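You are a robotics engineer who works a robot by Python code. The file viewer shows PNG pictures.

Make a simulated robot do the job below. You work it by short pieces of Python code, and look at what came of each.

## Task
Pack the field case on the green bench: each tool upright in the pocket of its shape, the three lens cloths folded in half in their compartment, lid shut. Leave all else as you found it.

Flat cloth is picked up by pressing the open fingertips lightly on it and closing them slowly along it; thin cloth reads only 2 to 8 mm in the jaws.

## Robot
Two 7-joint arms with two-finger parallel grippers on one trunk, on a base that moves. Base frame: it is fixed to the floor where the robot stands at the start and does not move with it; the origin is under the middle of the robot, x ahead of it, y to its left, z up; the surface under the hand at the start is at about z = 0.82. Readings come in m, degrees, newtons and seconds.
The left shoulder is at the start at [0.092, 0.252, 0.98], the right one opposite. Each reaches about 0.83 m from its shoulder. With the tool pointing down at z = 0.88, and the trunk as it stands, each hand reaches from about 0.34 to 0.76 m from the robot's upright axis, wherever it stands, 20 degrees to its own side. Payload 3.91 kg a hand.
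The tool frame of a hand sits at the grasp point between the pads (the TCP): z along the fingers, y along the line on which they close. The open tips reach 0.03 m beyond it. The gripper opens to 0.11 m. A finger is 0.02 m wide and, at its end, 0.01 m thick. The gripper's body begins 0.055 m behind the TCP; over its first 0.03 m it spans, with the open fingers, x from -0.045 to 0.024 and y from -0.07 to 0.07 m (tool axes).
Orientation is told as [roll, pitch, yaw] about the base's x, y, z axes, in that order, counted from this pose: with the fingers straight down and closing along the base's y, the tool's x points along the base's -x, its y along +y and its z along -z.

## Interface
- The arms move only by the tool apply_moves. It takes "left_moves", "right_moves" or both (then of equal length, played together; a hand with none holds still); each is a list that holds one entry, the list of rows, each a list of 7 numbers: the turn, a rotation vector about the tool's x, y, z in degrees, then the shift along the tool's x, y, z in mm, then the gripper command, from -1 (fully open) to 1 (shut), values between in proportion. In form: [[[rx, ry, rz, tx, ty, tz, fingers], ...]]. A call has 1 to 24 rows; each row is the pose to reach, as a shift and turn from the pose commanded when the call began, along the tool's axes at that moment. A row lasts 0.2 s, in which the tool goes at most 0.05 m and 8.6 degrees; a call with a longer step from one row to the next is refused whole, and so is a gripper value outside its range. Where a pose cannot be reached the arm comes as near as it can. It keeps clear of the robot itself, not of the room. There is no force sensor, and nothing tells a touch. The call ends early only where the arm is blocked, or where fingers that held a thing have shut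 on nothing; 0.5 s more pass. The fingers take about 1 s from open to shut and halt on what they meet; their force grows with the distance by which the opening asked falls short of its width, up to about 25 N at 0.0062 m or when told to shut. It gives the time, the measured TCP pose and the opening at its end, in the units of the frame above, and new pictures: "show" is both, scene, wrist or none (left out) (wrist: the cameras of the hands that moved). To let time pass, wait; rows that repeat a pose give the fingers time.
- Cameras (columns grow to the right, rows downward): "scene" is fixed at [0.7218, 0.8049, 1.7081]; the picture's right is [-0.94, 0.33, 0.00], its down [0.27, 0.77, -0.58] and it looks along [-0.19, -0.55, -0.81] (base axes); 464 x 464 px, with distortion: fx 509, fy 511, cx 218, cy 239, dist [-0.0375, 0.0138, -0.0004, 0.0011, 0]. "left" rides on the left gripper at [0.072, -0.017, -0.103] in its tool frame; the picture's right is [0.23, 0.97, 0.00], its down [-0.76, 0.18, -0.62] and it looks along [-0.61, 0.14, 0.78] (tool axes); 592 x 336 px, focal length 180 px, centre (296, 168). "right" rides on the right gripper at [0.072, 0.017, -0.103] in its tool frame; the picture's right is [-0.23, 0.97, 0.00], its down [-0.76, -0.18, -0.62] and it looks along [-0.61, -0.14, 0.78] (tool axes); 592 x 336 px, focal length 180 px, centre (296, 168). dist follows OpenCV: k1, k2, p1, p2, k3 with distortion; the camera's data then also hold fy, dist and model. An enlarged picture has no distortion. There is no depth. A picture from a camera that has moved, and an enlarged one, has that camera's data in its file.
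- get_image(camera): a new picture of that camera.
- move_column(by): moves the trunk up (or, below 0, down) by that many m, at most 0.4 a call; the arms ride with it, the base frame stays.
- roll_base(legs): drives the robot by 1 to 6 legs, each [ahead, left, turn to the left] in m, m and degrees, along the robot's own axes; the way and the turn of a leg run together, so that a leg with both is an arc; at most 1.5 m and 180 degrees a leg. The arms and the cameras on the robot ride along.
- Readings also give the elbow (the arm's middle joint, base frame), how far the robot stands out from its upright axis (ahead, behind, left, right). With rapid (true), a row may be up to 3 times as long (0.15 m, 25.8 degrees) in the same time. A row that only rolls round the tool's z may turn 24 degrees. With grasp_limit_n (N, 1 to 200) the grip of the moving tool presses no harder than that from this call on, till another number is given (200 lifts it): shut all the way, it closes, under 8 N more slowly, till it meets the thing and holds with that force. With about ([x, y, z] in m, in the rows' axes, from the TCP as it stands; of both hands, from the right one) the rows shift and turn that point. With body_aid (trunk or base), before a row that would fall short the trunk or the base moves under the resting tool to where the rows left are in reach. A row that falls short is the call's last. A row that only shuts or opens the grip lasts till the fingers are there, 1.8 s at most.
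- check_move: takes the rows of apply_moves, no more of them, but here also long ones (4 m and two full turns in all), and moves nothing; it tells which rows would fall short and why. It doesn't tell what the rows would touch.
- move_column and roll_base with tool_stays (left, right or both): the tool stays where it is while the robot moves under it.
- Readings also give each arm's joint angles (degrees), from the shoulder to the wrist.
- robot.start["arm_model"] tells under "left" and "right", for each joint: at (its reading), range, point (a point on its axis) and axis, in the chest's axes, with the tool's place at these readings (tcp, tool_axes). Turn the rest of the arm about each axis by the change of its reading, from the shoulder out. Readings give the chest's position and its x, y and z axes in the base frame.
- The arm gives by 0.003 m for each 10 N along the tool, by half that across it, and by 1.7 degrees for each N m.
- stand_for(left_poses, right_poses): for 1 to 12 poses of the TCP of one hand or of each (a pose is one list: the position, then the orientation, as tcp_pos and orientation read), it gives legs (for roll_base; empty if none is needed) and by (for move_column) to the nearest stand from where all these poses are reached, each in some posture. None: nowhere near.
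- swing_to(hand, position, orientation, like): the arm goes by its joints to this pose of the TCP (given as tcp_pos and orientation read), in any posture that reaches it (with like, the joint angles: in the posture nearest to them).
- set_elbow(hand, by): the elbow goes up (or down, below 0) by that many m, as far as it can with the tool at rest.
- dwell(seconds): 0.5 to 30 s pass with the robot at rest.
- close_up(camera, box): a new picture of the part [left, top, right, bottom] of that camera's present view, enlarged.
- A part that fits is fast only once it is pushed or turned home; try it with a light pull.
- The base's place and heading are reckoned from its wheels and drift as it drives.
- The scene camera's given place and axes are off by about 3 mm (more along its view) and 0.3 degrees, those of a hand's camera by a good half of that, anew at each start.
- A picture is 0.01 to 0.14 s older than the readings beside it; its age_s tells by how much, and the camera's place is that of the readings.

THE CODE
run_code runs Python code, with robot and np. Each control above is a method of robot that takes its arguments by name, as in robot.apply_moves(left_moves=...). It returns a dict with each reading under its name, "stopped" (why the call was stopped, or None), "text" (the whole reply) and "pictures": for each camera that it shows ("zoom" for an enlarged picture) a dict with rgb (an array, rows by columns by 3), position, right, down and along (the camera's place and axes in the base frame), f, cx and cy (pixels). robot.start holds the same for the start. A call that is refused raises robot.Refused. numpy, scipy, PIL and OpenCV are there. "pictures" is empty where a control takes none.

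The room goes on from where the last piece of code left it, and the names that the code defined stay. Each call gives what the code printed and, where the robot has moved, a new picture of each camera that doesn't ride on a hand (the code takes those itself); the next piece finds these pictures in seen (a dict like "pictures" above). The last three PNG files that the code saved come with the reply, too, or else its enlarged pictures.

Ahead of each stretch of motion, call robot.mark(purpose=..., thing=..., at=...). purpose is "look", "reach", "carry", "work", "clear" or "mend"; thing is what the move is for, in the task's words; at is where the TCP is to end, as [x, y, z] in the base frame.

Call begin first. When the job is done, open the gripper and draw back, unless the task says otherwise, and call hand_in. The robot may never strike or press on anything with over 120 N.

Request:
begin()

```text
The code runs in /workdir/runs/start0.
time: 0.0
left_tcp_pos: [0.2903, 0.3687, 1.1998]
left_orientation: [0.2, 0.4, 0.0]
left_grip_width: 0.11
left_joint angles: [54.6, 139.9, 21.3, 96.8, 149.5, -115.2, 22.8]
left_elbow: [0.0389, 0.458, 1.2379]
right_tcp_pos: [0.4606, 0.0737, 1.1221]
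right_orientation: [0.0, 0.1, -0.1]
right_grip_width: 0.11
right_joint angles: [161.1, -7.5, -75.6, 55.7, -64.6, 115.2, -106.5]
right_elbow: [0.3568, -0.18, 1.17]
trunk travel left (down, up): [-0.239, 0.276]
robot x, y, heading: [-0.0052, -0.0019, 0.1]
stands out: [0.5, 0.32, 0.54, 0.31]
chest position: [0.0758, -0.0, 0.9921]
chest axes: [[0.8007, 0.0, -0.5991], [0.0, 1.0, 0.0], [0.5991, 0.0, 0.8007]]
at 0 s; pictures: scene
```

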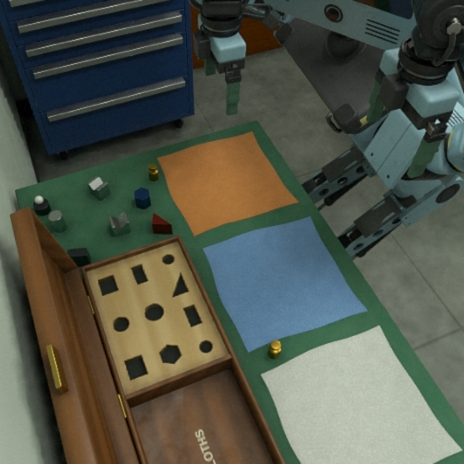

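```python
import numpy as np, cv2, json
from PIL import Image
s=robot.start
print({k:(v if k not in('pictures','text') else '...') for k,v in s.items()})
print({k:(v if k!='rgb' else v.shape) for k,v in s['pictures']['scene'].items()})
r=robot.get_image(camera='left'); L=r['pictures']['left']
r=robot.get_image(camera='right'); R=r['pictures']['right']
print({k:(v if k!='rgb' else v.shape) for k,v in L.items()})
print({k:(v if k!='rgb' else v.shape) for k,v in R.items()})
Image.fromarray(L['rgb']).resize((1184,672),Image.LANCZOS).save('l.png')
Image.fromarray(R['rgb']).resize((1184,672),Image.LANCZOS).save('r.png')
r=robot.close_up(camera='scene',box=[0,0,464,464]); Z=r['pictures']['zoom']
print({k:(v if k!='rgb' else v.shape) for k,v in Z.items()})
Image.fromarray(Z['rgb']).save('z.png')
```

```text
{'stopped': None, 'text': '...', 'time': 0.0, 'left_tcp_pos': [0.2903, 0.3687, 1.1998], 'left_orientation': [0.2, 0.4, 0.0], 'left_grip_width': 0.11, 'left_joint angles': [54.6, 139.9, 21.3, 96.8, 149.5, -115.2, 22.8], 'left_elbow': [0.0389, 0.458, 1.2379], 'right_tcp_pos': [0.4606, 0.0737, 1.1221], 'right_orientation': [0.0, 0.1, -0.1], 'right_grip_width': 0.11, 'right_joint angles': [161.1, -7.5, -75.6, 55.7, -64.6, 115.2, -106.5], 'right_elbow': [0.3568, -0.18, 1.17], 'trunk travel left (down, up)': [-0.239, 0.276], 'robot x, y, heading': [-0.0052, -0.0019, 0.1], 'stands out': [0.5, 0.32, 0.54, 0.31], 'chest position': [0.0758, -0.0, 0.9921], 'chest axes': [[0.8007, 0.0, -0.5991], [0.0, 1.0, 0.0], [0.5991, 0.0, 0.8007]], 'pictures': '...', 'arm_model': {'left': {'at': [54.61, 139.87, 21.29, 96.78, 149.54, -115.18, 22.83], 'range': [[-66.0, 170.0], [-23.0, 147.0], [-147.0, 147.0], [2.0, 144.0], [-164.0, 164.0], [-115.0, 115.0], [-172.0, 172.0]], 'point': [[0.02, 0.182, 0.0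], [0.02, 0.252, 0.0], [-0.0422, 0.3164, 0.0442], [-0.177, 0.4582, 0.1742], [-0.153, 0.4418, 0.2728], [-0.0653, 0.3684, 0.4476], [-0.0327, 0.3685, 0.4033]], 'axis': [[0.0, -1.0, 0.0], [0.5791, 0.0, 0.8152], [0.6233, -0.6446, -0.4428], [0.6999, 0.7124, -0.0518], [-0.4199, 0.3517, -0.8366], [-0.3104, -0.9219, -0.2318], [-0.5932, -0.0027, 0.8051]], 'slides': [False, False, False, False, False, False, False], 'tcp': [0.0474, 0.3689, 0.2946], 'tool_axes': [[-0.8051, -0.0007, -0.5932], [-0.0021, 1.0, 0.0018], [0.5932, 0.0027, -0.8051]]}, 'right': {'at': [161.09, -7.5, -75.64, 55.73, -64.6, 115.17, -106.49], 'range': [[-66.0, 170.0], [-23.0, 147.0], [-147.0, 147.0], [2.0, 144.0], [-164.0, 164.0], [-115.0, 115.0], [-172.0, 172.0]], 'point': [[0.02, -0.182, 0.0], [0.02, -0.252, 0.0], [0.0521, -0.239, 0.0936], [0.1187, -0.1798, 0.311], [0.1267, -0.1075, 0.3836], [0.1169, 0.0737, 0.4872], [0.1498, 0.0737, 0.443]], 'axis': [[0.0, -1.0, 0.0], [0.946, 0.0, -0.3241], [0.3213, 0.1305, 0.9379], [-0.906, -0.2458, 0.3446], [-0.0468, 0.8673, 0.4957], [-0.7687, 0.2856, -0.5723], [0.5973, 0.0003, -0.802]], 'slides': [False, False, False, False, False, False, False], 'tcp': [0.2304, 0.0737, 0.3348], 'tool_axes': [[-0.802, 0.0019, -0.5973], [0.0013, 1.0, 0.0013], [0.5973, 0.0003, -0.802]]}}}
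{'position': array([0.7218, 0.8049, 1.7081]), 'right': array([-0.9444,  0.3287,  0.    ]), 'down': array([ 0.2669,  0.7669, -0.5837]), 'along': array([-0.1918, -0.5512, -0.812 ]), 'f': 509.0, 'cx': 218.0, 'cy': 239.0, 'fy': 511.0, 'dist': array([-0.0375,  0.0138, -0.0004,  0.0011,  0.    ]), 'model': 'radial', 'age_s': 0.031, 'rgb': (464, 464, 3)}
{'position': array([0.2189, 0.351 , 1.3042]), 'right': array([-0.2261,  0.9741,  0.0027]), 'down': array([0.7675, 0.1764, 0.6163]), 'along': array([ 0.5998,  0.1415, -0.7876]), 'f': 180.2, 'cx': 296.0, 'cy': 168.0, 'age_s': 0.029, 'rgb': (336, 592, 3)}
{'position': array([0.3881, 0.0907, 1.2255]), 'right': array([ 0.2305,  0.973 , -0.0026]), 'down': array([ 0.7636, -0.1793,  0.6203]), 'along': array([ 0.6031, -0.1449, -0.7844]), 'f': 180.2, 'cx': 296.0, 'cy': 168.0, 'age_s': 0.033, 'rgb': (336, 592, 3)}
{'position': array([0.7218, 0.8049, 1.7081]), 'right': array([-0.9444,  0.3287,  0.    ]), 'down': array([ 0.2669,  0.7669, -0.5837]), 'along': array([-0.1918, -0.5512, -0.812 ]), 'f': 502.2, 'cx': 218.2, 'cy': 238.8, 'age_s': 0.031, 'rgb': (464, 464, 3)}
at 0 s; pictures: l.png, r.png, z.png
```

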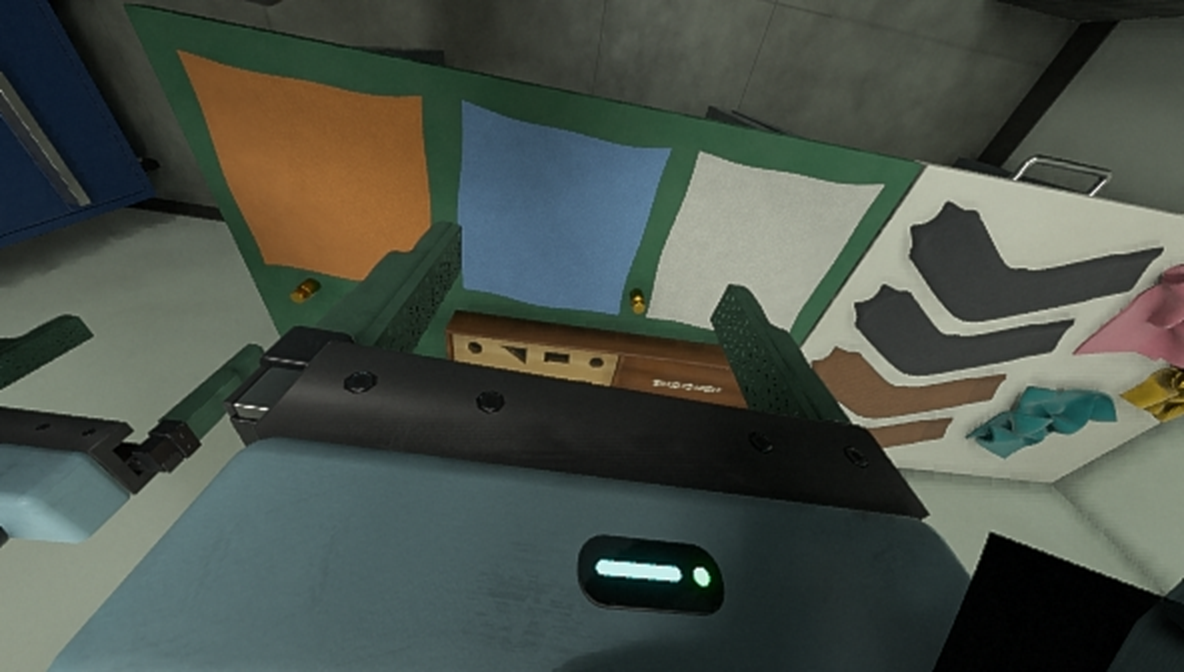

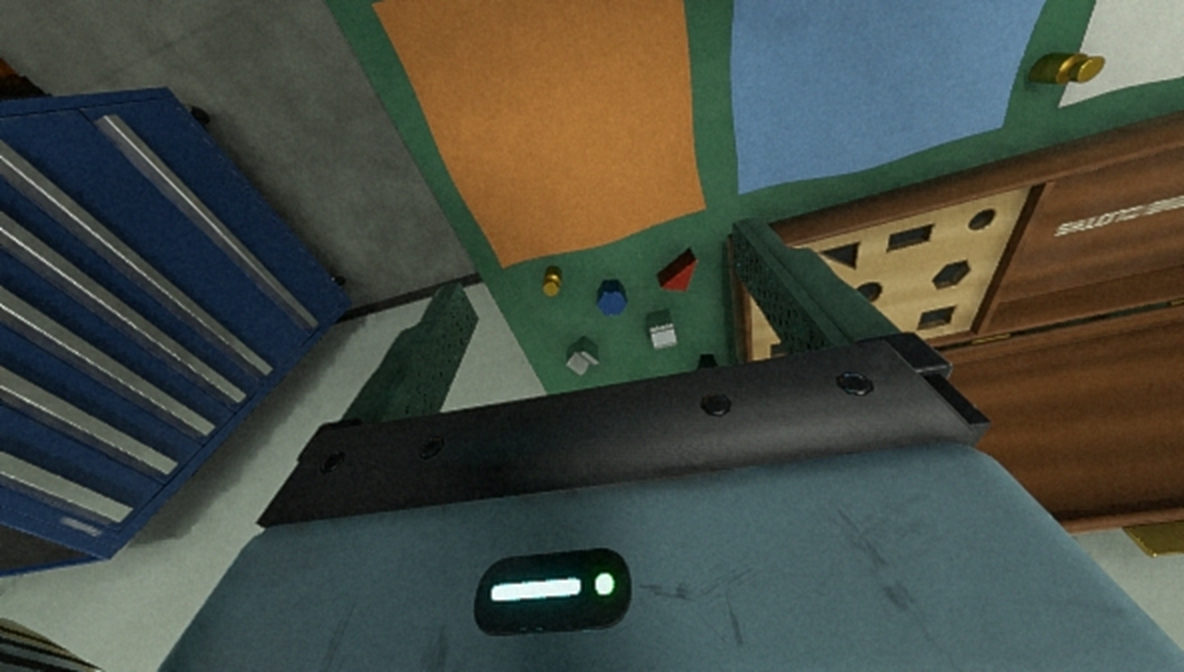

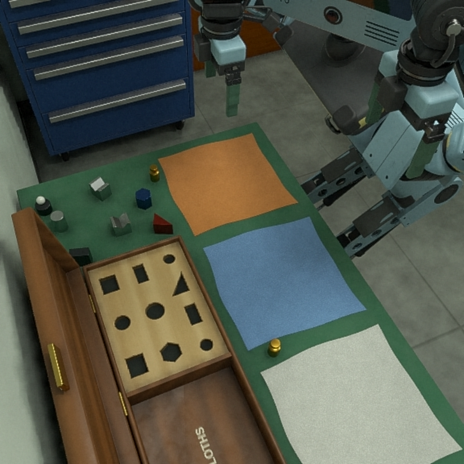

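```python
def zoom(cam,box,name,sz=None):
    r=robot.close_up(camera=cam,box=box); Z=r['pictures']['zoom']
    im=Image.fromarray(Z['rgb'])
    if sz: im=im.resize((int(im.width*sz),int(im.height*sz)),Image.LANCZOS)
    im.save(name); 
    return Z
Z1=zoom('scene',[20,150,190,320],'z1.png',2)
Z2=zoom('scene',[70,225,250,405],'z2.png',2)
Z3=zoom('scene',[0,200,264,464],'z3.png',2)
for Z in (Z1,Z2,Z3): print({k:(v if k!='rgb' else v.shape) for k,v in Z.items()})
```

```text
{'position': array([0.7218, 0.8049, 1.7081]), 'right': array([-0.9444,  0.3287,  0.    ]), 'down': array([ 0.2669,  0.7669, -0.5837]), 'along': array([-0.1918, -0.5512, -0.812 ]), 'f': 1377.2, 'cx': 539.8, 'cy': 242.7, 'age_s': 0.031, 'rgb': (464, 464, 3)}
{'position': array([0.7218, 0.8049, 1.7081]), 'right': array([-0.9444,  0.3287,  0.    ]), 'down': array([ 0.2669,  0.7669, -0.5837]), 'along': array([-0.1918, -0.5512, -0.812 ]), 'f': 1302.9, 'cx': 381.8, 'cy': 36.5, 'age_s': 0.031, 'rgb': (464, 464, 3)}
{'position': array([0.7218, 0.8049, 1.7081]), 'right': array([-0.9444,  0.3287,  0.    ]), 'down': array([ 0.2669,  0.7669, -0.5837]), 'along': array([-0.1918, -0.5512, -0.812 ]), 'f': 882.9, 'cx': 383.8, 'cy': 68.7, 'age_s': 0.031, 'rgb': (464, 464, 3)}
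at 0 s; pictures: z1.png, z2.png, z3.png
```

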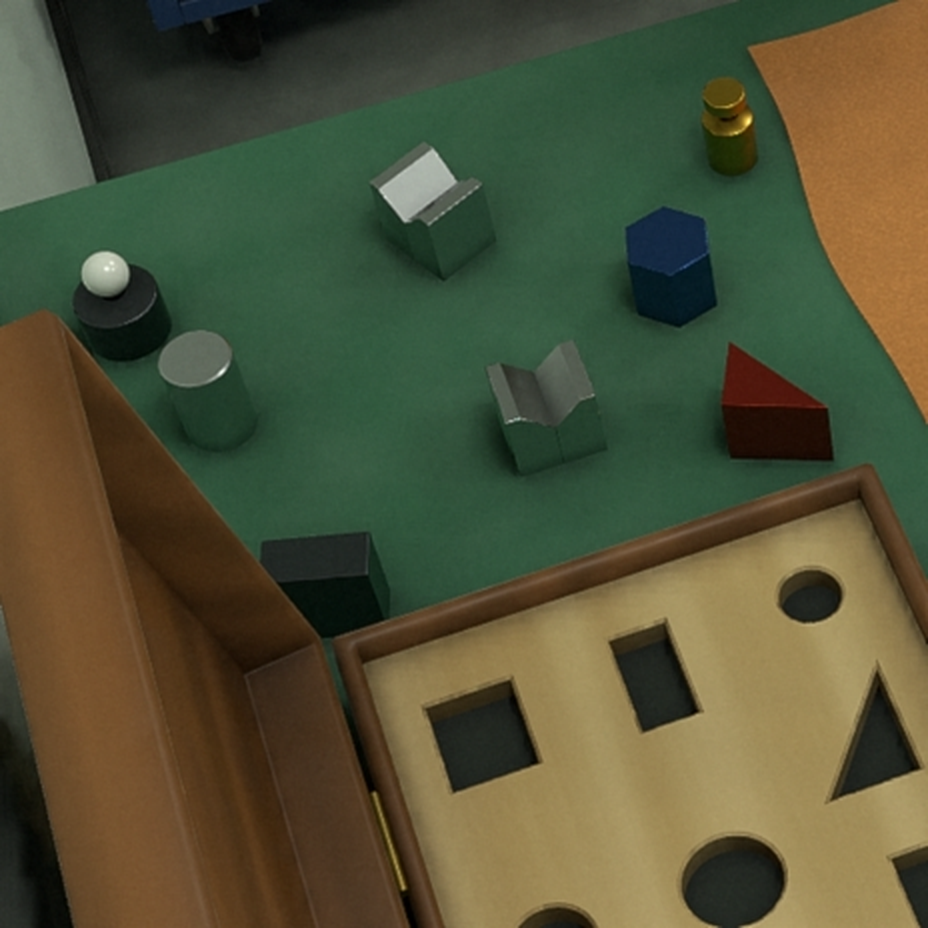

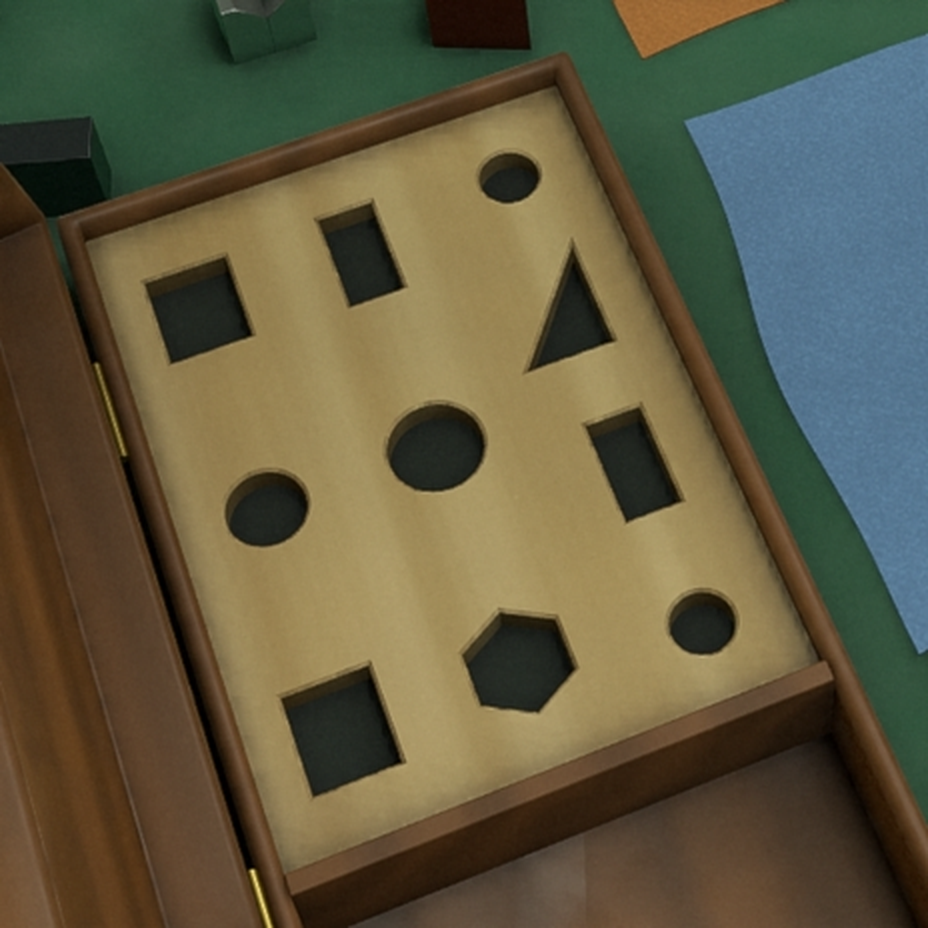

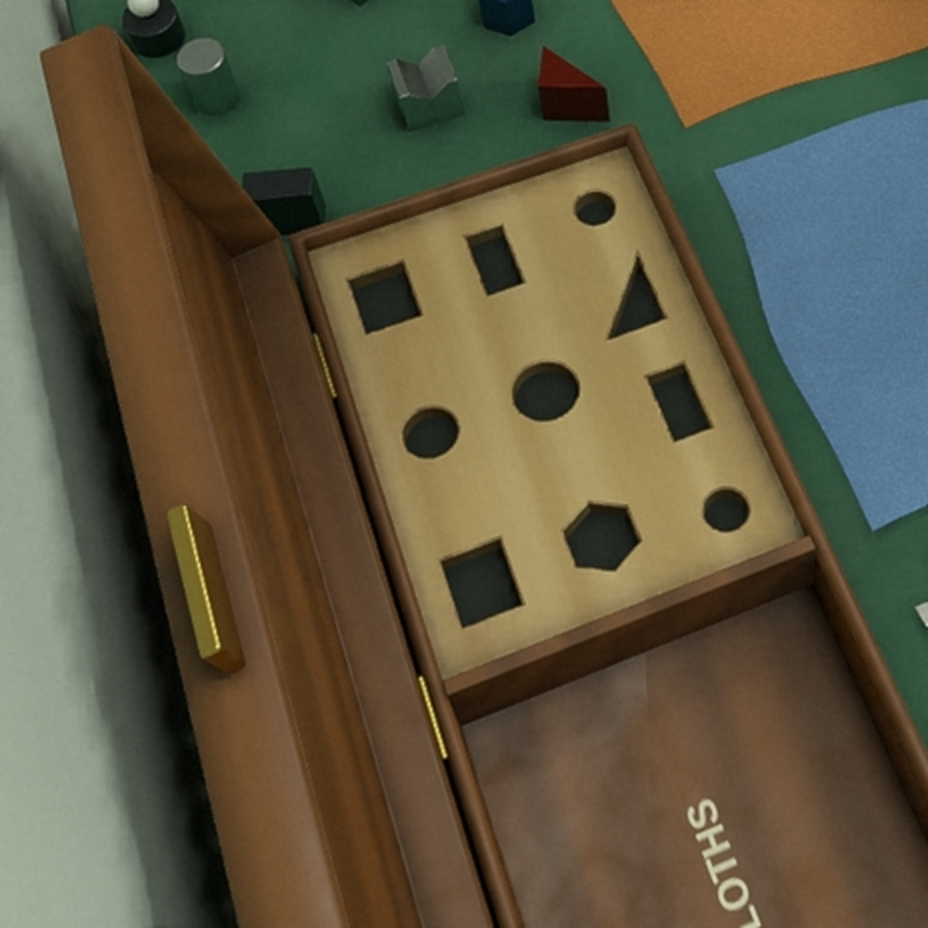

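```python
S0=s['pictures']['scene']
def ray(P,u,v):
    if 'dist' in P and P['dist'] is not None:
        K=np.array([[P['f'],0,P['cx']],[0,P.get('fy',P['f']),P['cy']],[0,0,1.]])
        xy=cv2.undistortPoints(np.array([[[u,v]]],float),K,np.array(P['dist'],float))[0,0]
    else:
        xy=[(u-P['cx'])/P['f'],(v-P['cy'])/P['f']]
    d=np.array(P['along'])+xy[0]*np.array(P['right'])+xy[1]*np.array(P['down'])
    return np.array(P['position'],float),d/np.linalg.norm(d)
def onz(P,u,v,z):
    o,d=ray(P,u,v); return o+d*(z-o[2])/d[2]
def proj(P,X):
    X=np.atleast_2d(np.array(X,float))-np.array(P['position'])
    c=np.stack([X@np.array(P['right']),X@np.array(P['down']),X@np.array(P['along'])],1)
    x=c[:,0]/c[:,2]; y=c[:,1]/c[:,2]
    if 'dist' in P and P['dist'] is not None:
        k1,k2,p1,p2,k3=P['dist']; r2=x*x+y*y; k=1+k1*r2+k2*r2**2+k3*r2**3
        x,y=x*k+2*p1*x*y+p2*(r2+2*x*x), y*k+p1*(r2+2*y*y)+2*p2*x*y
    return np.stack([P['cx']+P['f']*x,P['cy']+P.get('fy',P['f'])*y],1)
def tri(obs):
    A=np.zeros((3,3));b=np.zeros(3);rs=[]
    for P,u,v in obs:
        o,d=ray(P,u,v);M=np.eye(3)-np.outer(d,d);A+=M;b+=M@o;rs.append((o,M))
    X=np.linalg.solve(A,b)
    return X,[round(float(np.linalg.norm(M@(X-o)))*1000,1) for o,M in rs]
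np.set_printoptions(precision=4,suppress=True,linewidth=150)
ZR1=zoom('right',[240,100,400,200],'z1.png',2)
ZR2=zoom('right',[360,0,592,200],'z2.png',2)
ZL1=zoom('left',[200,110,420,230],'z3.png',2)
for Z in (ZR1,ZR2,ZL1): print({k:(v if k!='rgb' else v.shape) for k,v in Z.items()})
```

```text
{'position': array([0.3881, 0.0907, 1.2255]), 'right': array([ 0.2305,  0.973 , -0.0026]), 'down': array([ 0.7636, -0.1793,  0.6203]), 'along': array([ 0.6031, -0.1449, -0.7844]), 'f': 605.4, 'cx': 215.4, 'cy': 228.5, 'age_s': 0.033, 'rgb': (336, 592, 3)}
{'position': array([0.3881, 0.0907, 1.2255]), 'right': array([ 0.2305,  0.973 , -0.0026]), 'down': array([ 0.7636, -0.1793,  0.6203]), 'along': array([ 0.6031, -0.1449, -0.7844]), 'f': 302.7, 'cx': 94.7, 'cy': 282.2, 'age_s': 0.033, 'rgb': (336, 592, 3)}
{'position': array([0.2189, 0.351 , 1.3042]), 'right': array([-0.2261,  0.9741,  0.0027]), 'down': array([0.7675, 0.1764, 0.6163]), 'along': array([ 0.5998,  0.1415, -0.7876]), 'f': 484.8, 'cx': 258.3, 'cy': 162.6, 'age_s': 0.029, 'rgb': (336, 592, 3)}
at 0 s; pictures: z1.png, z2.png, z3.png
```

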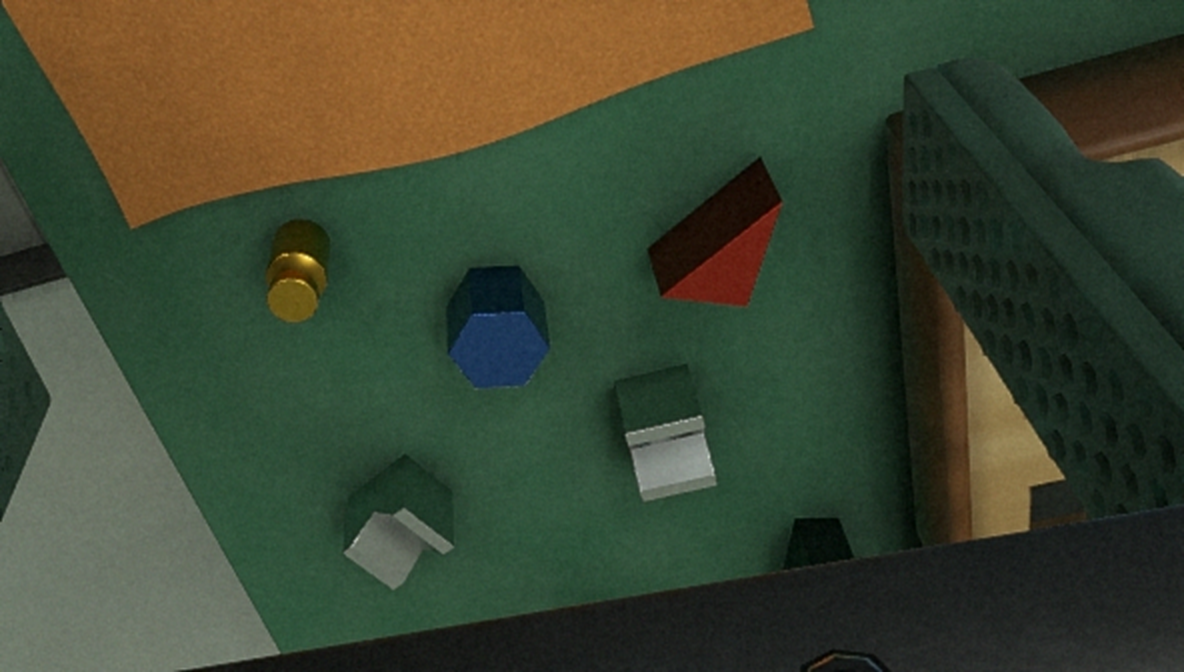

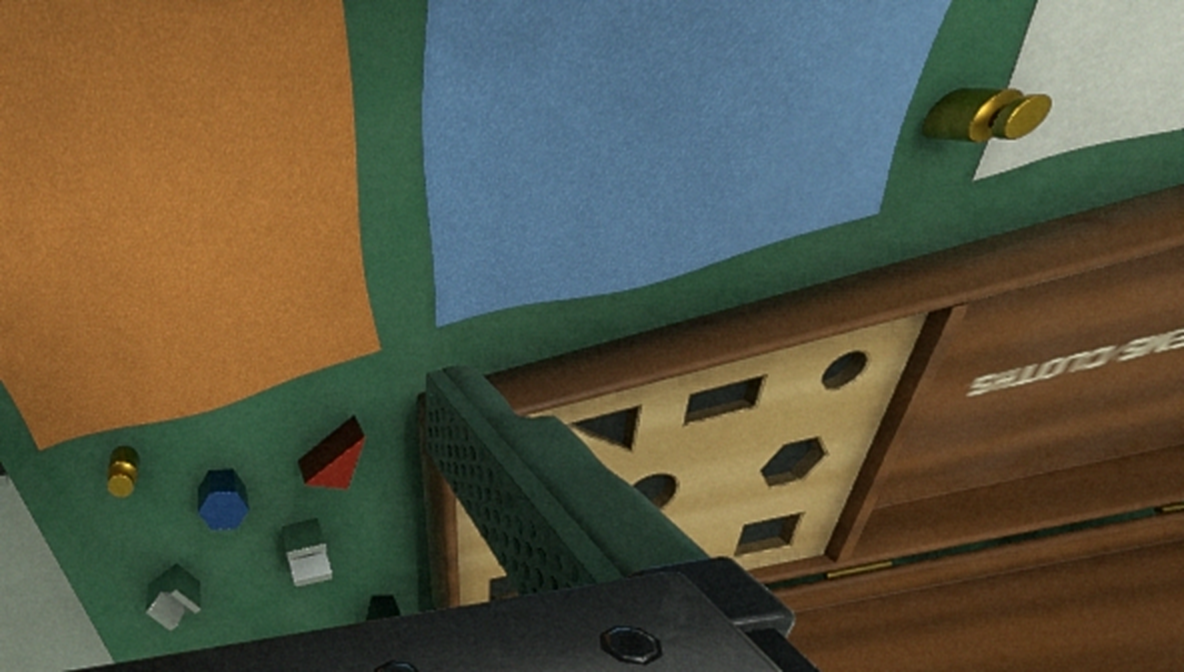

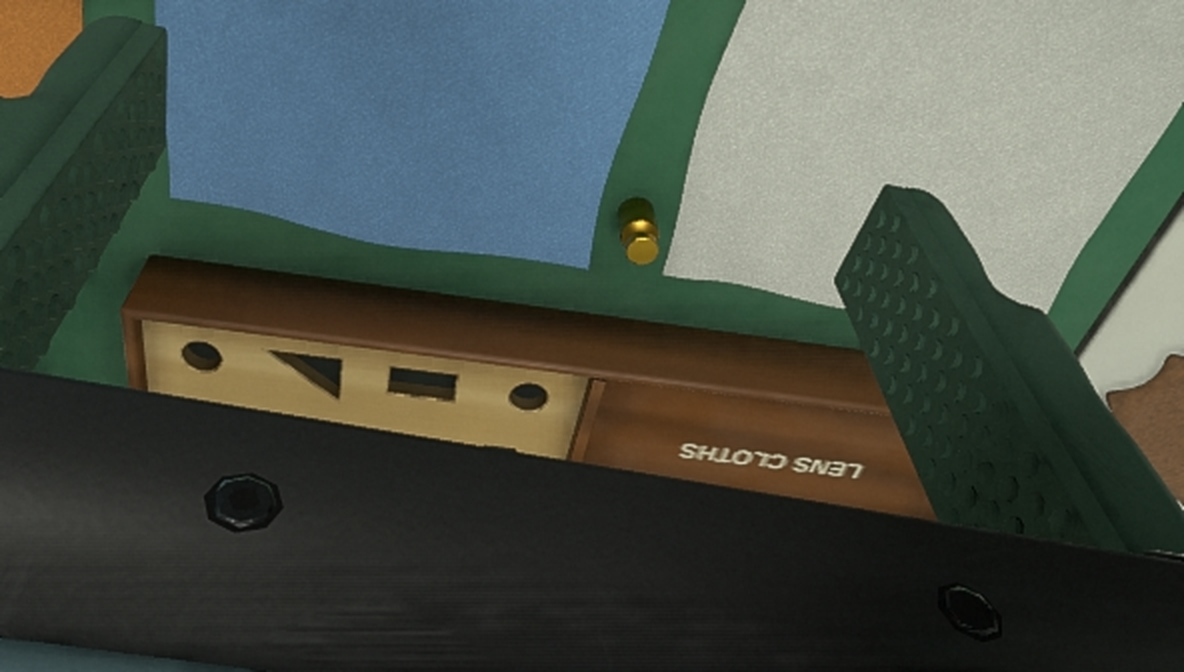

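```python
def T2(*obs): return tri([(P,u/2,v/2) for P,u,v in obs])
print('orange far R',T2((Z1,749,47),(ZR1,132,228)))
print('orange far L',T2((Z2,644,57),(ZR1,814,27),(ZR2,380,349)))
print('blue far R',T2((Z2,686,121),(ZR2,437,326),(ZL1,170,197)))
print('blue far L',T2((Z3,873,530),(ZR2,880,212),(ZL1,590,268)))
print('tri',T2((Z1,730,343),(ZR1,662,296)),T2((Z1,828,406),(ZR1,782,204)),T2((Z1,722,404),(ZR1,748,305)))
print('hex top',T2((Z1,668,240),(ZR1,498,349)))
print('brass1 top',T2((Z1,724,93),(ZR1,293,300)))
print('pocket small L',T2((Z2,703,622),(ZR2,844,369),(ZL1,528,396)))
print('pocket small R',T2((Z2,510,178),(ZL1,202,356)))
print('tri pocket',T2((Z2,573,238),(ZL1,267,349)),T2((Z2,616,341),(ZL1,343,359),(ZR2,641,406)),T2((Z2,524,373),(ZL1,340,402),(ZR2,632,450)))
print('case corner top',T2((Z2,566,55),(ZL1,123,305)))
print('divider front',T2((Z2,830,672),(ZL1,598,379),(ZR2,946,307)))
for n,(u,v) in dict(o1=(178,50),o2=(422,96),b1=(462,100),b2=(671,149),w1=(698,152),w2=(885,184),tR=(127,5),tL=(921,163),o_far=(265,264)).items():
    print(n,onz(L,u/2,v/2,0.82))
for n,(u,v) in dict(o1=(253,132),o2=(298,202),b1=(310,217),b2=(367,311),w1=(379,326),w2=(463,452),wfarR=(261,375),tR=(257,121),tRfar=(16,190)).items():
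    print(n,onz(S0,u,v,0.82))
```

```text
orange far R (array([ 0.571 , -0.0694,  0.822 ]), [3.5, 3.5])
orange far L (array([0.5533, 0.1807, 0.82  ]), [4.6, 2.3, 2.3])
blue far R (array([0.547 , 0.2182, 0.8165]), [5.9, 1.7, 4.4])
blue far L (array([0.5391, 0.4685, 0.8186]), [6.3, 1.9, 4.5])
tri (array([0.6257, 0.1165, 0.8532]), [3.6, 3.6]) (array([0.598 , 0.16  , 0.8547]), [3.2, 3.2]) (array([0.6363, 0.1457, 0.8539]), [3.9, 3.9])
hex top (array([0.6357, 0.0549, 0.8513]), [3.7, 3.7])
brass1 top (array([ 0.5941, -0.0106,  0.8584]), [3.5, 3.5])
pocket small L (array([0.6148, 0.4482, 0.8582]), [5.6, 2.0, 3.9])
pocket small R (array([0.6294, 0.2478, 0.8563]), [5.3, 5.3])
tri pocket (array([0.6138, 0.285 , 0.8589]), [6.4, 6.4]) (array([0.6109, 0.3321, 0.8588]), [5.7, 4.7, 1.3]) (array([0.6462, 0.3342, 0.8577]), [6.8, 4.3, 2.7])
case corner top (array([0.5932, 0.2046, 0.8651]), [5.5, 5.5])
divider front (array([0.5823, 0.4828, 0.8672]), [4.1, 3.9, 1.1])
o1 [ 0.3137 -0.0718  0.82  ]
o2 [0.2978 0.1752 0.82  ]
b1 [0.2915 0.2188 0.82  ]
b2 [0.2854 0.4663 0.82  ]
w1 [0.2811 0.4996 0.82  ]
w2 [0.2616 0.7489 0.82  ]
tR [ 0.2855 -0.1047  0.82  ]
tL [0.2301 0.7748 0.82  ]
o_far [ 0.5644 -0.0613  0.82  ]
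o1 [ 0.319  -0.0829  0.82  ]
o2 [0.3068 0.1645 0.82  ]
b1 [0.2996 0.2126 0.82  ]
b2 [0.2936 0.4611 0.82  ]
w1 [0.2874 0.4974 0.82  ]
w2 [0.2696 0.7484 0.82  ]
wfarR [0.5378 0.5125 0.82  ]
tR [ 0.2942 -0.1178  0.82  ]
tRfar [ 0.9098 -0.0842  0.82  ]
at 0 s; pictures: none, as the robot has not moved
```

```python
def tiles(cam,boxes):
    return [robot.close_up(camera=cam,box=list(map(int,b)))['pictures']['zoom'] for b in boxes]
def ortho(Ps,x0,x1,y0,y1,z,res):
    # image: columns = y decreasing?? we use robot's view: up = +x, left = +y
    xs=np.arange(x1,x0,-res); ys=np.arange(y1,y0,-res)
    X,Y=np.meshgrid(xs,ys,indexing='ij')
    pts=np.stack([X.ravel(),Y.ravel(),np.full(X.size,z)],1)
    acc=np.zeros(X.shape+(3,));w=np.zeros(X.shape)
    for P in Ps:
        uv=proj(P,pts).astype(np.float32)-0.5
        H,W=P['rgb'].shape[:2]
        u=uv[:,0].reshape(X.shape);v=uv[:,1].reshape(X.shape)
        front=((pts-P['position'])@P['along']>0.01).reshape(X.shape)
        m=np.clip(np.minimum(np.minimum(u,W-1-u),np.minimum(v,H-1-v)),0,30)*front
        acc+=cv2.remap(P['rgb'],u,v,cv2.INTER_CUBIC)*m[...,None];w+=m
    return (acc/np.maximum(w,1e-6)[...,None]).astype(np.uint8)
def grid(img,x1,y1,res,step=0.01,lab=0.05):
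    img=img.copy();H,W=img.shape[:2]
    ov=img.copy()
    for k in range(int(np.floor(x1/step)),int(np.ceil((x1-H*res)/step))-1,-1):
        r=int(round((x1-k*step)/res)); big=abs(k*step/lab-round(k*step/lab))<1e-6
        cv2.line(ov,(0,r),(W if big else 8,r),(255,255,0),1)
        if big: cv2.putText(img,'%.2f'%(k*step),(10,r-2),0,0.45,(255,255,255),1);cv2.putText(ov,'%.2f'%(k*step),(10,r-2),0,0.45,(255,255,255),1)
    for k in range(int(np.floor(y1/step)),int(np.ceil((y1-W*res)/step))-1,-1):
        c=int(round((y1-k*step)/res)); big=abs(k*step/lab-round(k*step/lab))<1e-6
        cv2.line(ov,(c,0),(c,H if big else 8),(255,255,0),1)
        if big: cv2.putText(img,'%.2f'%(k*step),(c+2,22),0,0.45,(255,255,255),1);cv2.putText(ov,'%.2f'%(k*step),(c+2,22),0,0.45,(255,255,255),1)
    return cv2.addWeighted(img,0.65,ov,0.35,0)
ST=tiles('scene',[[x,y,x+78,y+78] for x in (70,120,170) for y in (225,280,335)])
print(ST[0]['f'])
O=ortho(ST,0.57,0.83,0.18,0.52,0.858,0.00025)
Image.fromarray(grid(O,0.83,0.52,0.00025)).save('o.png')
TT=tiles('scene',[[x,y,x+78,y+78] for x in (15,60,110) for y in (150,200)])
Image.fromarray(np.vstack([np.hstack([TT[i]['rgb'] for i in (0,2,4)]),np.hstack([TT[i]['rgb'] for i in (1,3,5)])])).save('t.png')
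```

```text
3003.8
at 0 s; pictures: o.png, t.png
```

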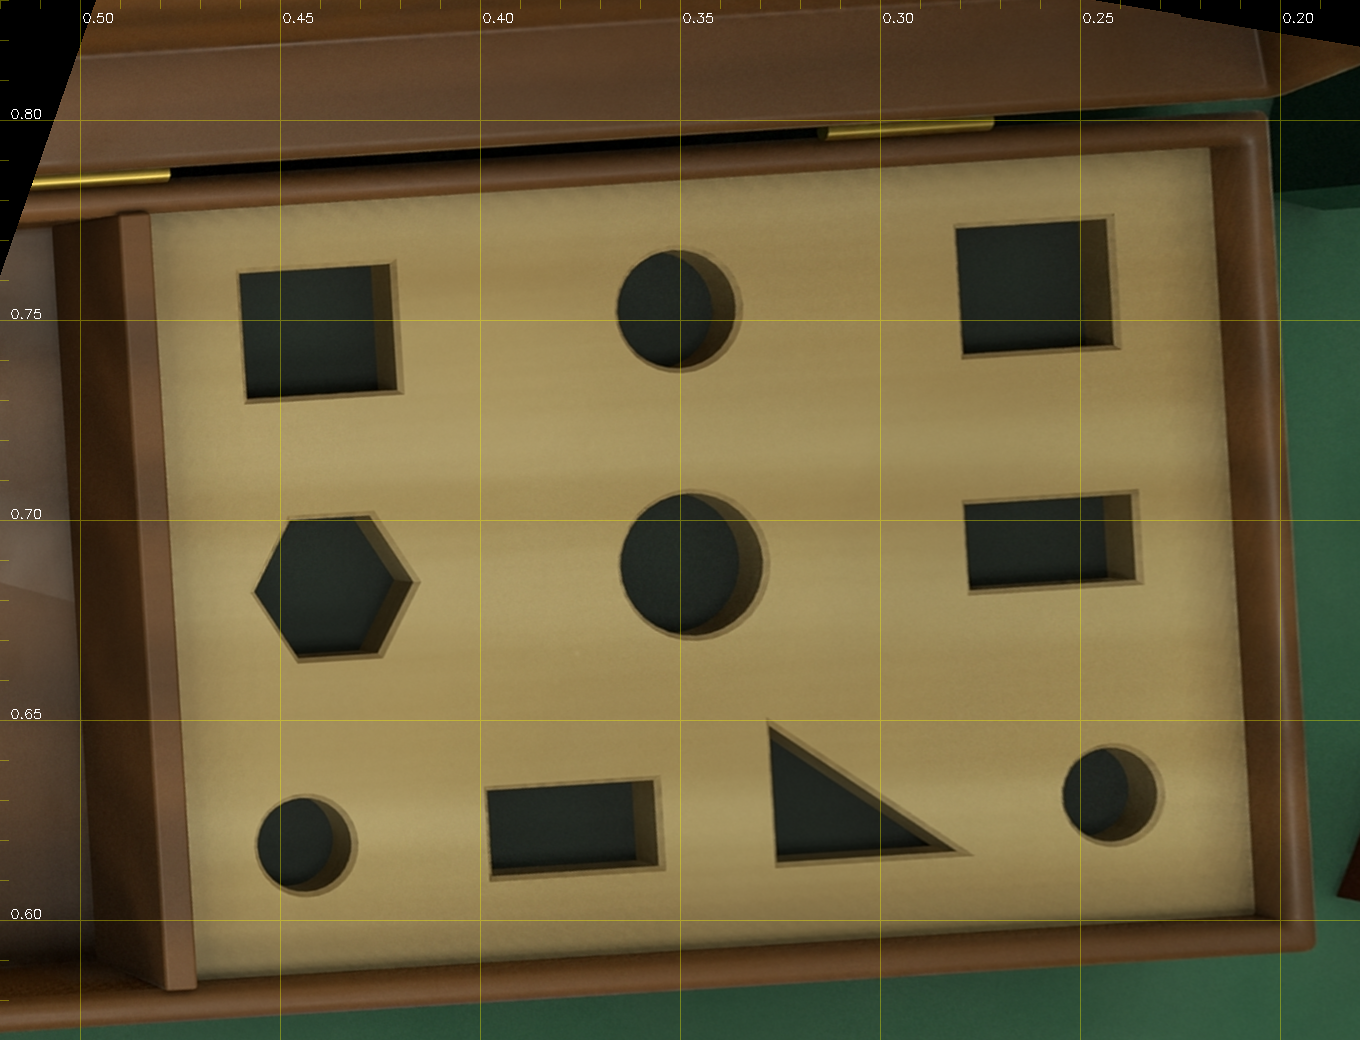

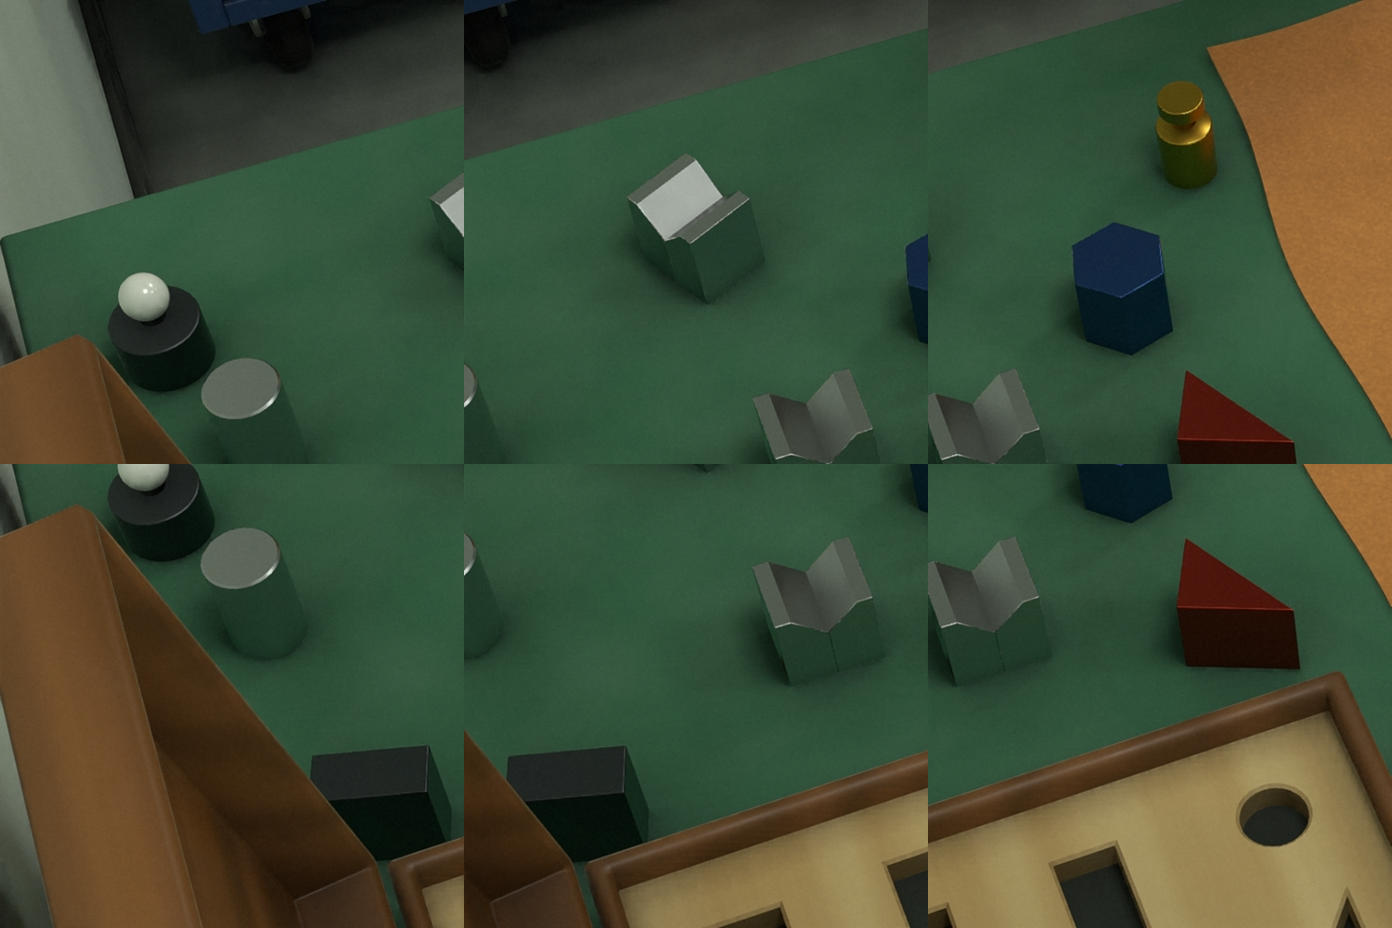

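```python
from scipy.spatial.transform import Rotation as Rot
R0=np.diag([-1.,1,-1])
def Rof(o): return Rot.from_euler('xyz',o,degrees=True).as_matrix()@R0
def ori(Rm): return Rot.from_matrix(Rm@R0).as_euler('xyz',degrees=True)
print(Rof([0.2,0.4,0]),)
Za=zoom('scene',[270,20,464,290],'z1.png',2)
Zb=zoom('left',[200,0,592,130],'z2.png',2)
for poses in ([[0.85,0.0,0.87,0,0,0]],[[0.85,0.0,0.87,0,0,0],[0.76,0.44,0.9,0,0,0]],[[0.76,0.26,0.9,0,0,0]],[[0.6,0.0,0.87,0,0,0]]):
    r=robot.stand_for(right_poses=poses); print(poses,r['text'])
print(s['text'])
```

```text
[[-1.      0.     -0.007 ]
 [ 0.      1.      0.0035]
 [ 0.007   0.0035 -1.    ]]
[[0.85, 0.0, 0.87, 0, 0, 0]] legs: [[0.225, 0.225, 0.0], [0.0, 0.0, 15.0]]
by: 0.2
[[0.85, 0.0, 0.87, 0, 0, 0], [0.76, 0.44, 0.9, 0, 0, 0]] legs: [[0.225, 0.3, 0.0], [0.0, 0.0, 30.0]]
by: 0.2
[[0.76, 0.26, 0.9, 0, 0, 0]] legs: [[0.15, 0.3, 0.0], [0.0, 0.0, 15.0]]
by: 0.1
[[0.6, 0.0, 0.87, 0, 0, 0]] legs: [[0.0, 0.0, 15.0]]
by: 0.0
time: 0.0
left_tcp_pos: [0.2903, 0.3687, 1.1998]
left_orientation: [0.2, 0.4, 0.0]
left_grip_width: 0.11
left_joint angles: [54.6, 139.9, 21.3, 96.8, 149.5, -115.2, 22.8]
left_elbow: [0.0389, 0.458, 1.2379]
right_tcp_pos: [0.4606, 0.0737, 1.1221]
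right_orientation: [0.0, 0.1, -0.1]
right_grip_width: 0.11
right_joint angles: [161.1, -7.5, -75.6, 55.7, -64.6, 115.2, -106.5]
right_elbow: [0.3568, -0.18, 1.17]
trunk travel left (down, up): [-0.239, 0.276]
robot x, y, heading: [-0.0052, -0.0019, 0.1]
stands out: [0.5, 0.32, 0.54, 0.31]
chest position: [0.0758, -0.0, 0.9921]
chest axes: [[0.8007, 0.0, -0.5991], [0.0, 1.0, 0.0], [0.5991, 0.0, 0.8007]]
at 0 s; pictures: scene, z1.png, z2.png
```

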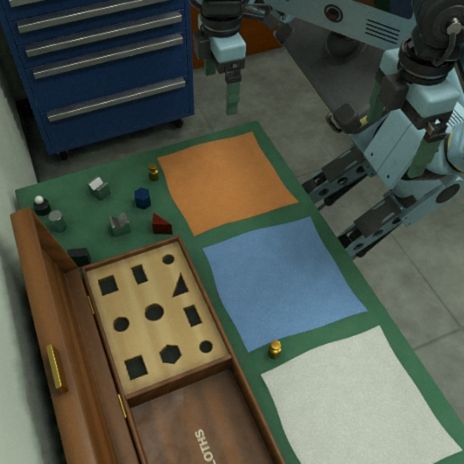

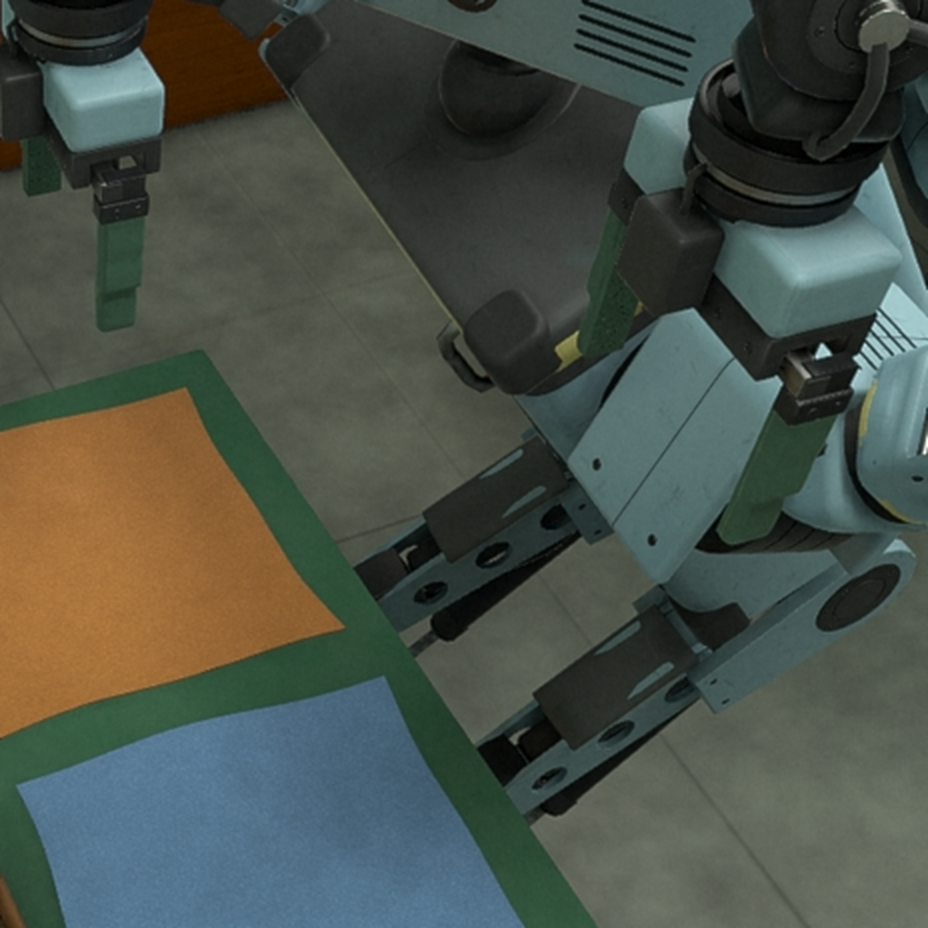

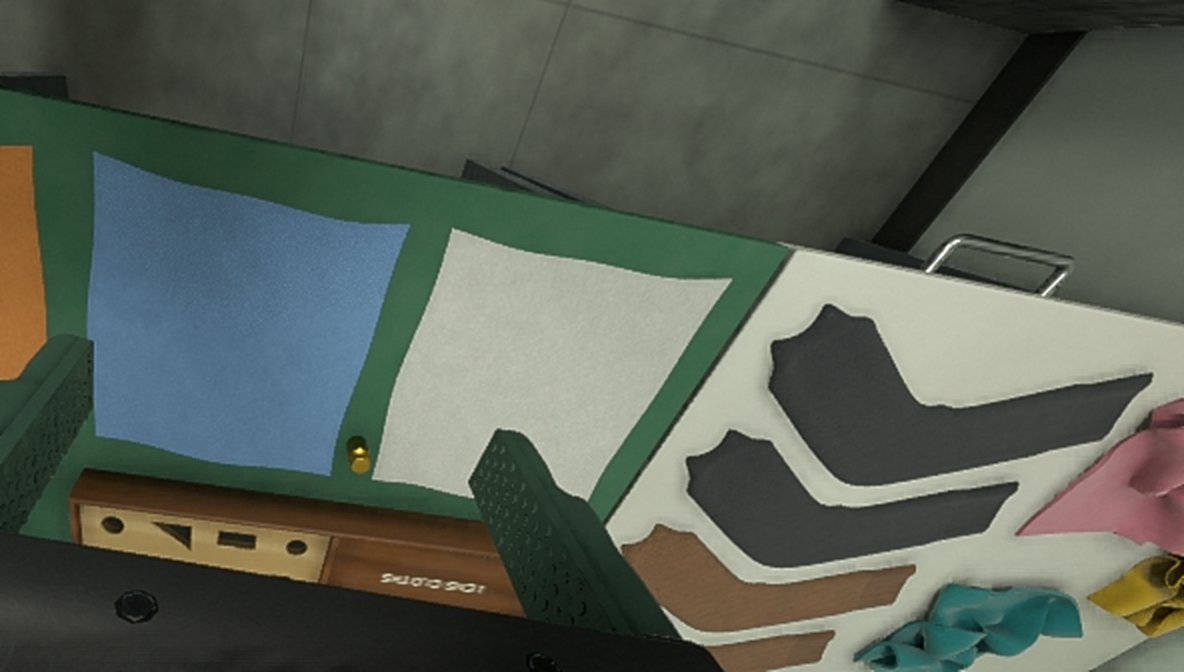

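```python
def bright(Z,name,g=0.5,sz=2):
    a=(255*(Z['rgb']/255.)**g).astype(np.uint8)
    Image.fromarray(a).resize((a.shape[1]*sz,a.shape[0]*sz),Image.LANCZOS).save(name)
Za=tiles('left',[[100,0,280,70]])[0];bright(Za,'z1.png')
Zb=tiles('left',[[330,30,430,86]])[0];bright(Zb,'z2.png')
Zc=tiles('left',[[0,0,592,336]])[0];bright(Zc,'z3.png')
for n,(u,v) in dict(a=(222,26),a2=(178,24),b=(355,54),b2=(392,66),c=(480,78)).items():
    print(n,[onz(L,u,v,z) for z in (0,0.2,0.4,0.6)])
for n,(u,v) in dict(chestL=(50,152),chestR=(194,117)).items():
    print(n,[onz(S0,u,v,z) for z in (0.,0.1)])
```

```text
a [array([ 0.3088, -0.0558,  0.    ]), array([0.295 , 0.0066, 0.2   ]), array([0.2812, 0.0689, 0.4   ]), array([0.2674, 0.1313, 0.6   ])]
a2 [array([ 0.3558, -0.2974,  0.    ]), array([ 0.3348, -0.198 ,  0.2   ]), array([ 0.3138, -0.0986,  0.4   ]), array([0.2928, 0.0009, 0.6   ])]
b [array([0.2635, 0.7377, 0.    ]), array([0.2567, 0.6784, 0.2   ]), array([0.2498, 0.6191, 0.4   ]), array([0.243 , 0.5598, 0.6   ])]
b2 [array([0.2705, 0.9952, 0.    ]), array([0.2626, 0.8964, 0.2   ]), array([0.2547, 0.7976, 0.4   ]), array([0.2468, 0.6988, 0.6   ])]
c [array([0.2017, 1.602 , 0.    ]), array([0.2044, 1.4101, 0.2   ]), array([0.207 , 1.2183, 0.4   ]), array([0.2096, 1.0264, 0.6   ])]
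chestL [array([ 0.9044, -1.0939,  0.    ]), array([ 0.8937, -0.9827,  0.1   ])]
chestR [array([ 0.1859, -1.101 ,  0.    ]), array([ 0.2172, -0.9894,  0.1   ])]
at 0 s; pictures: z1.png, z2.png, z3.png
```

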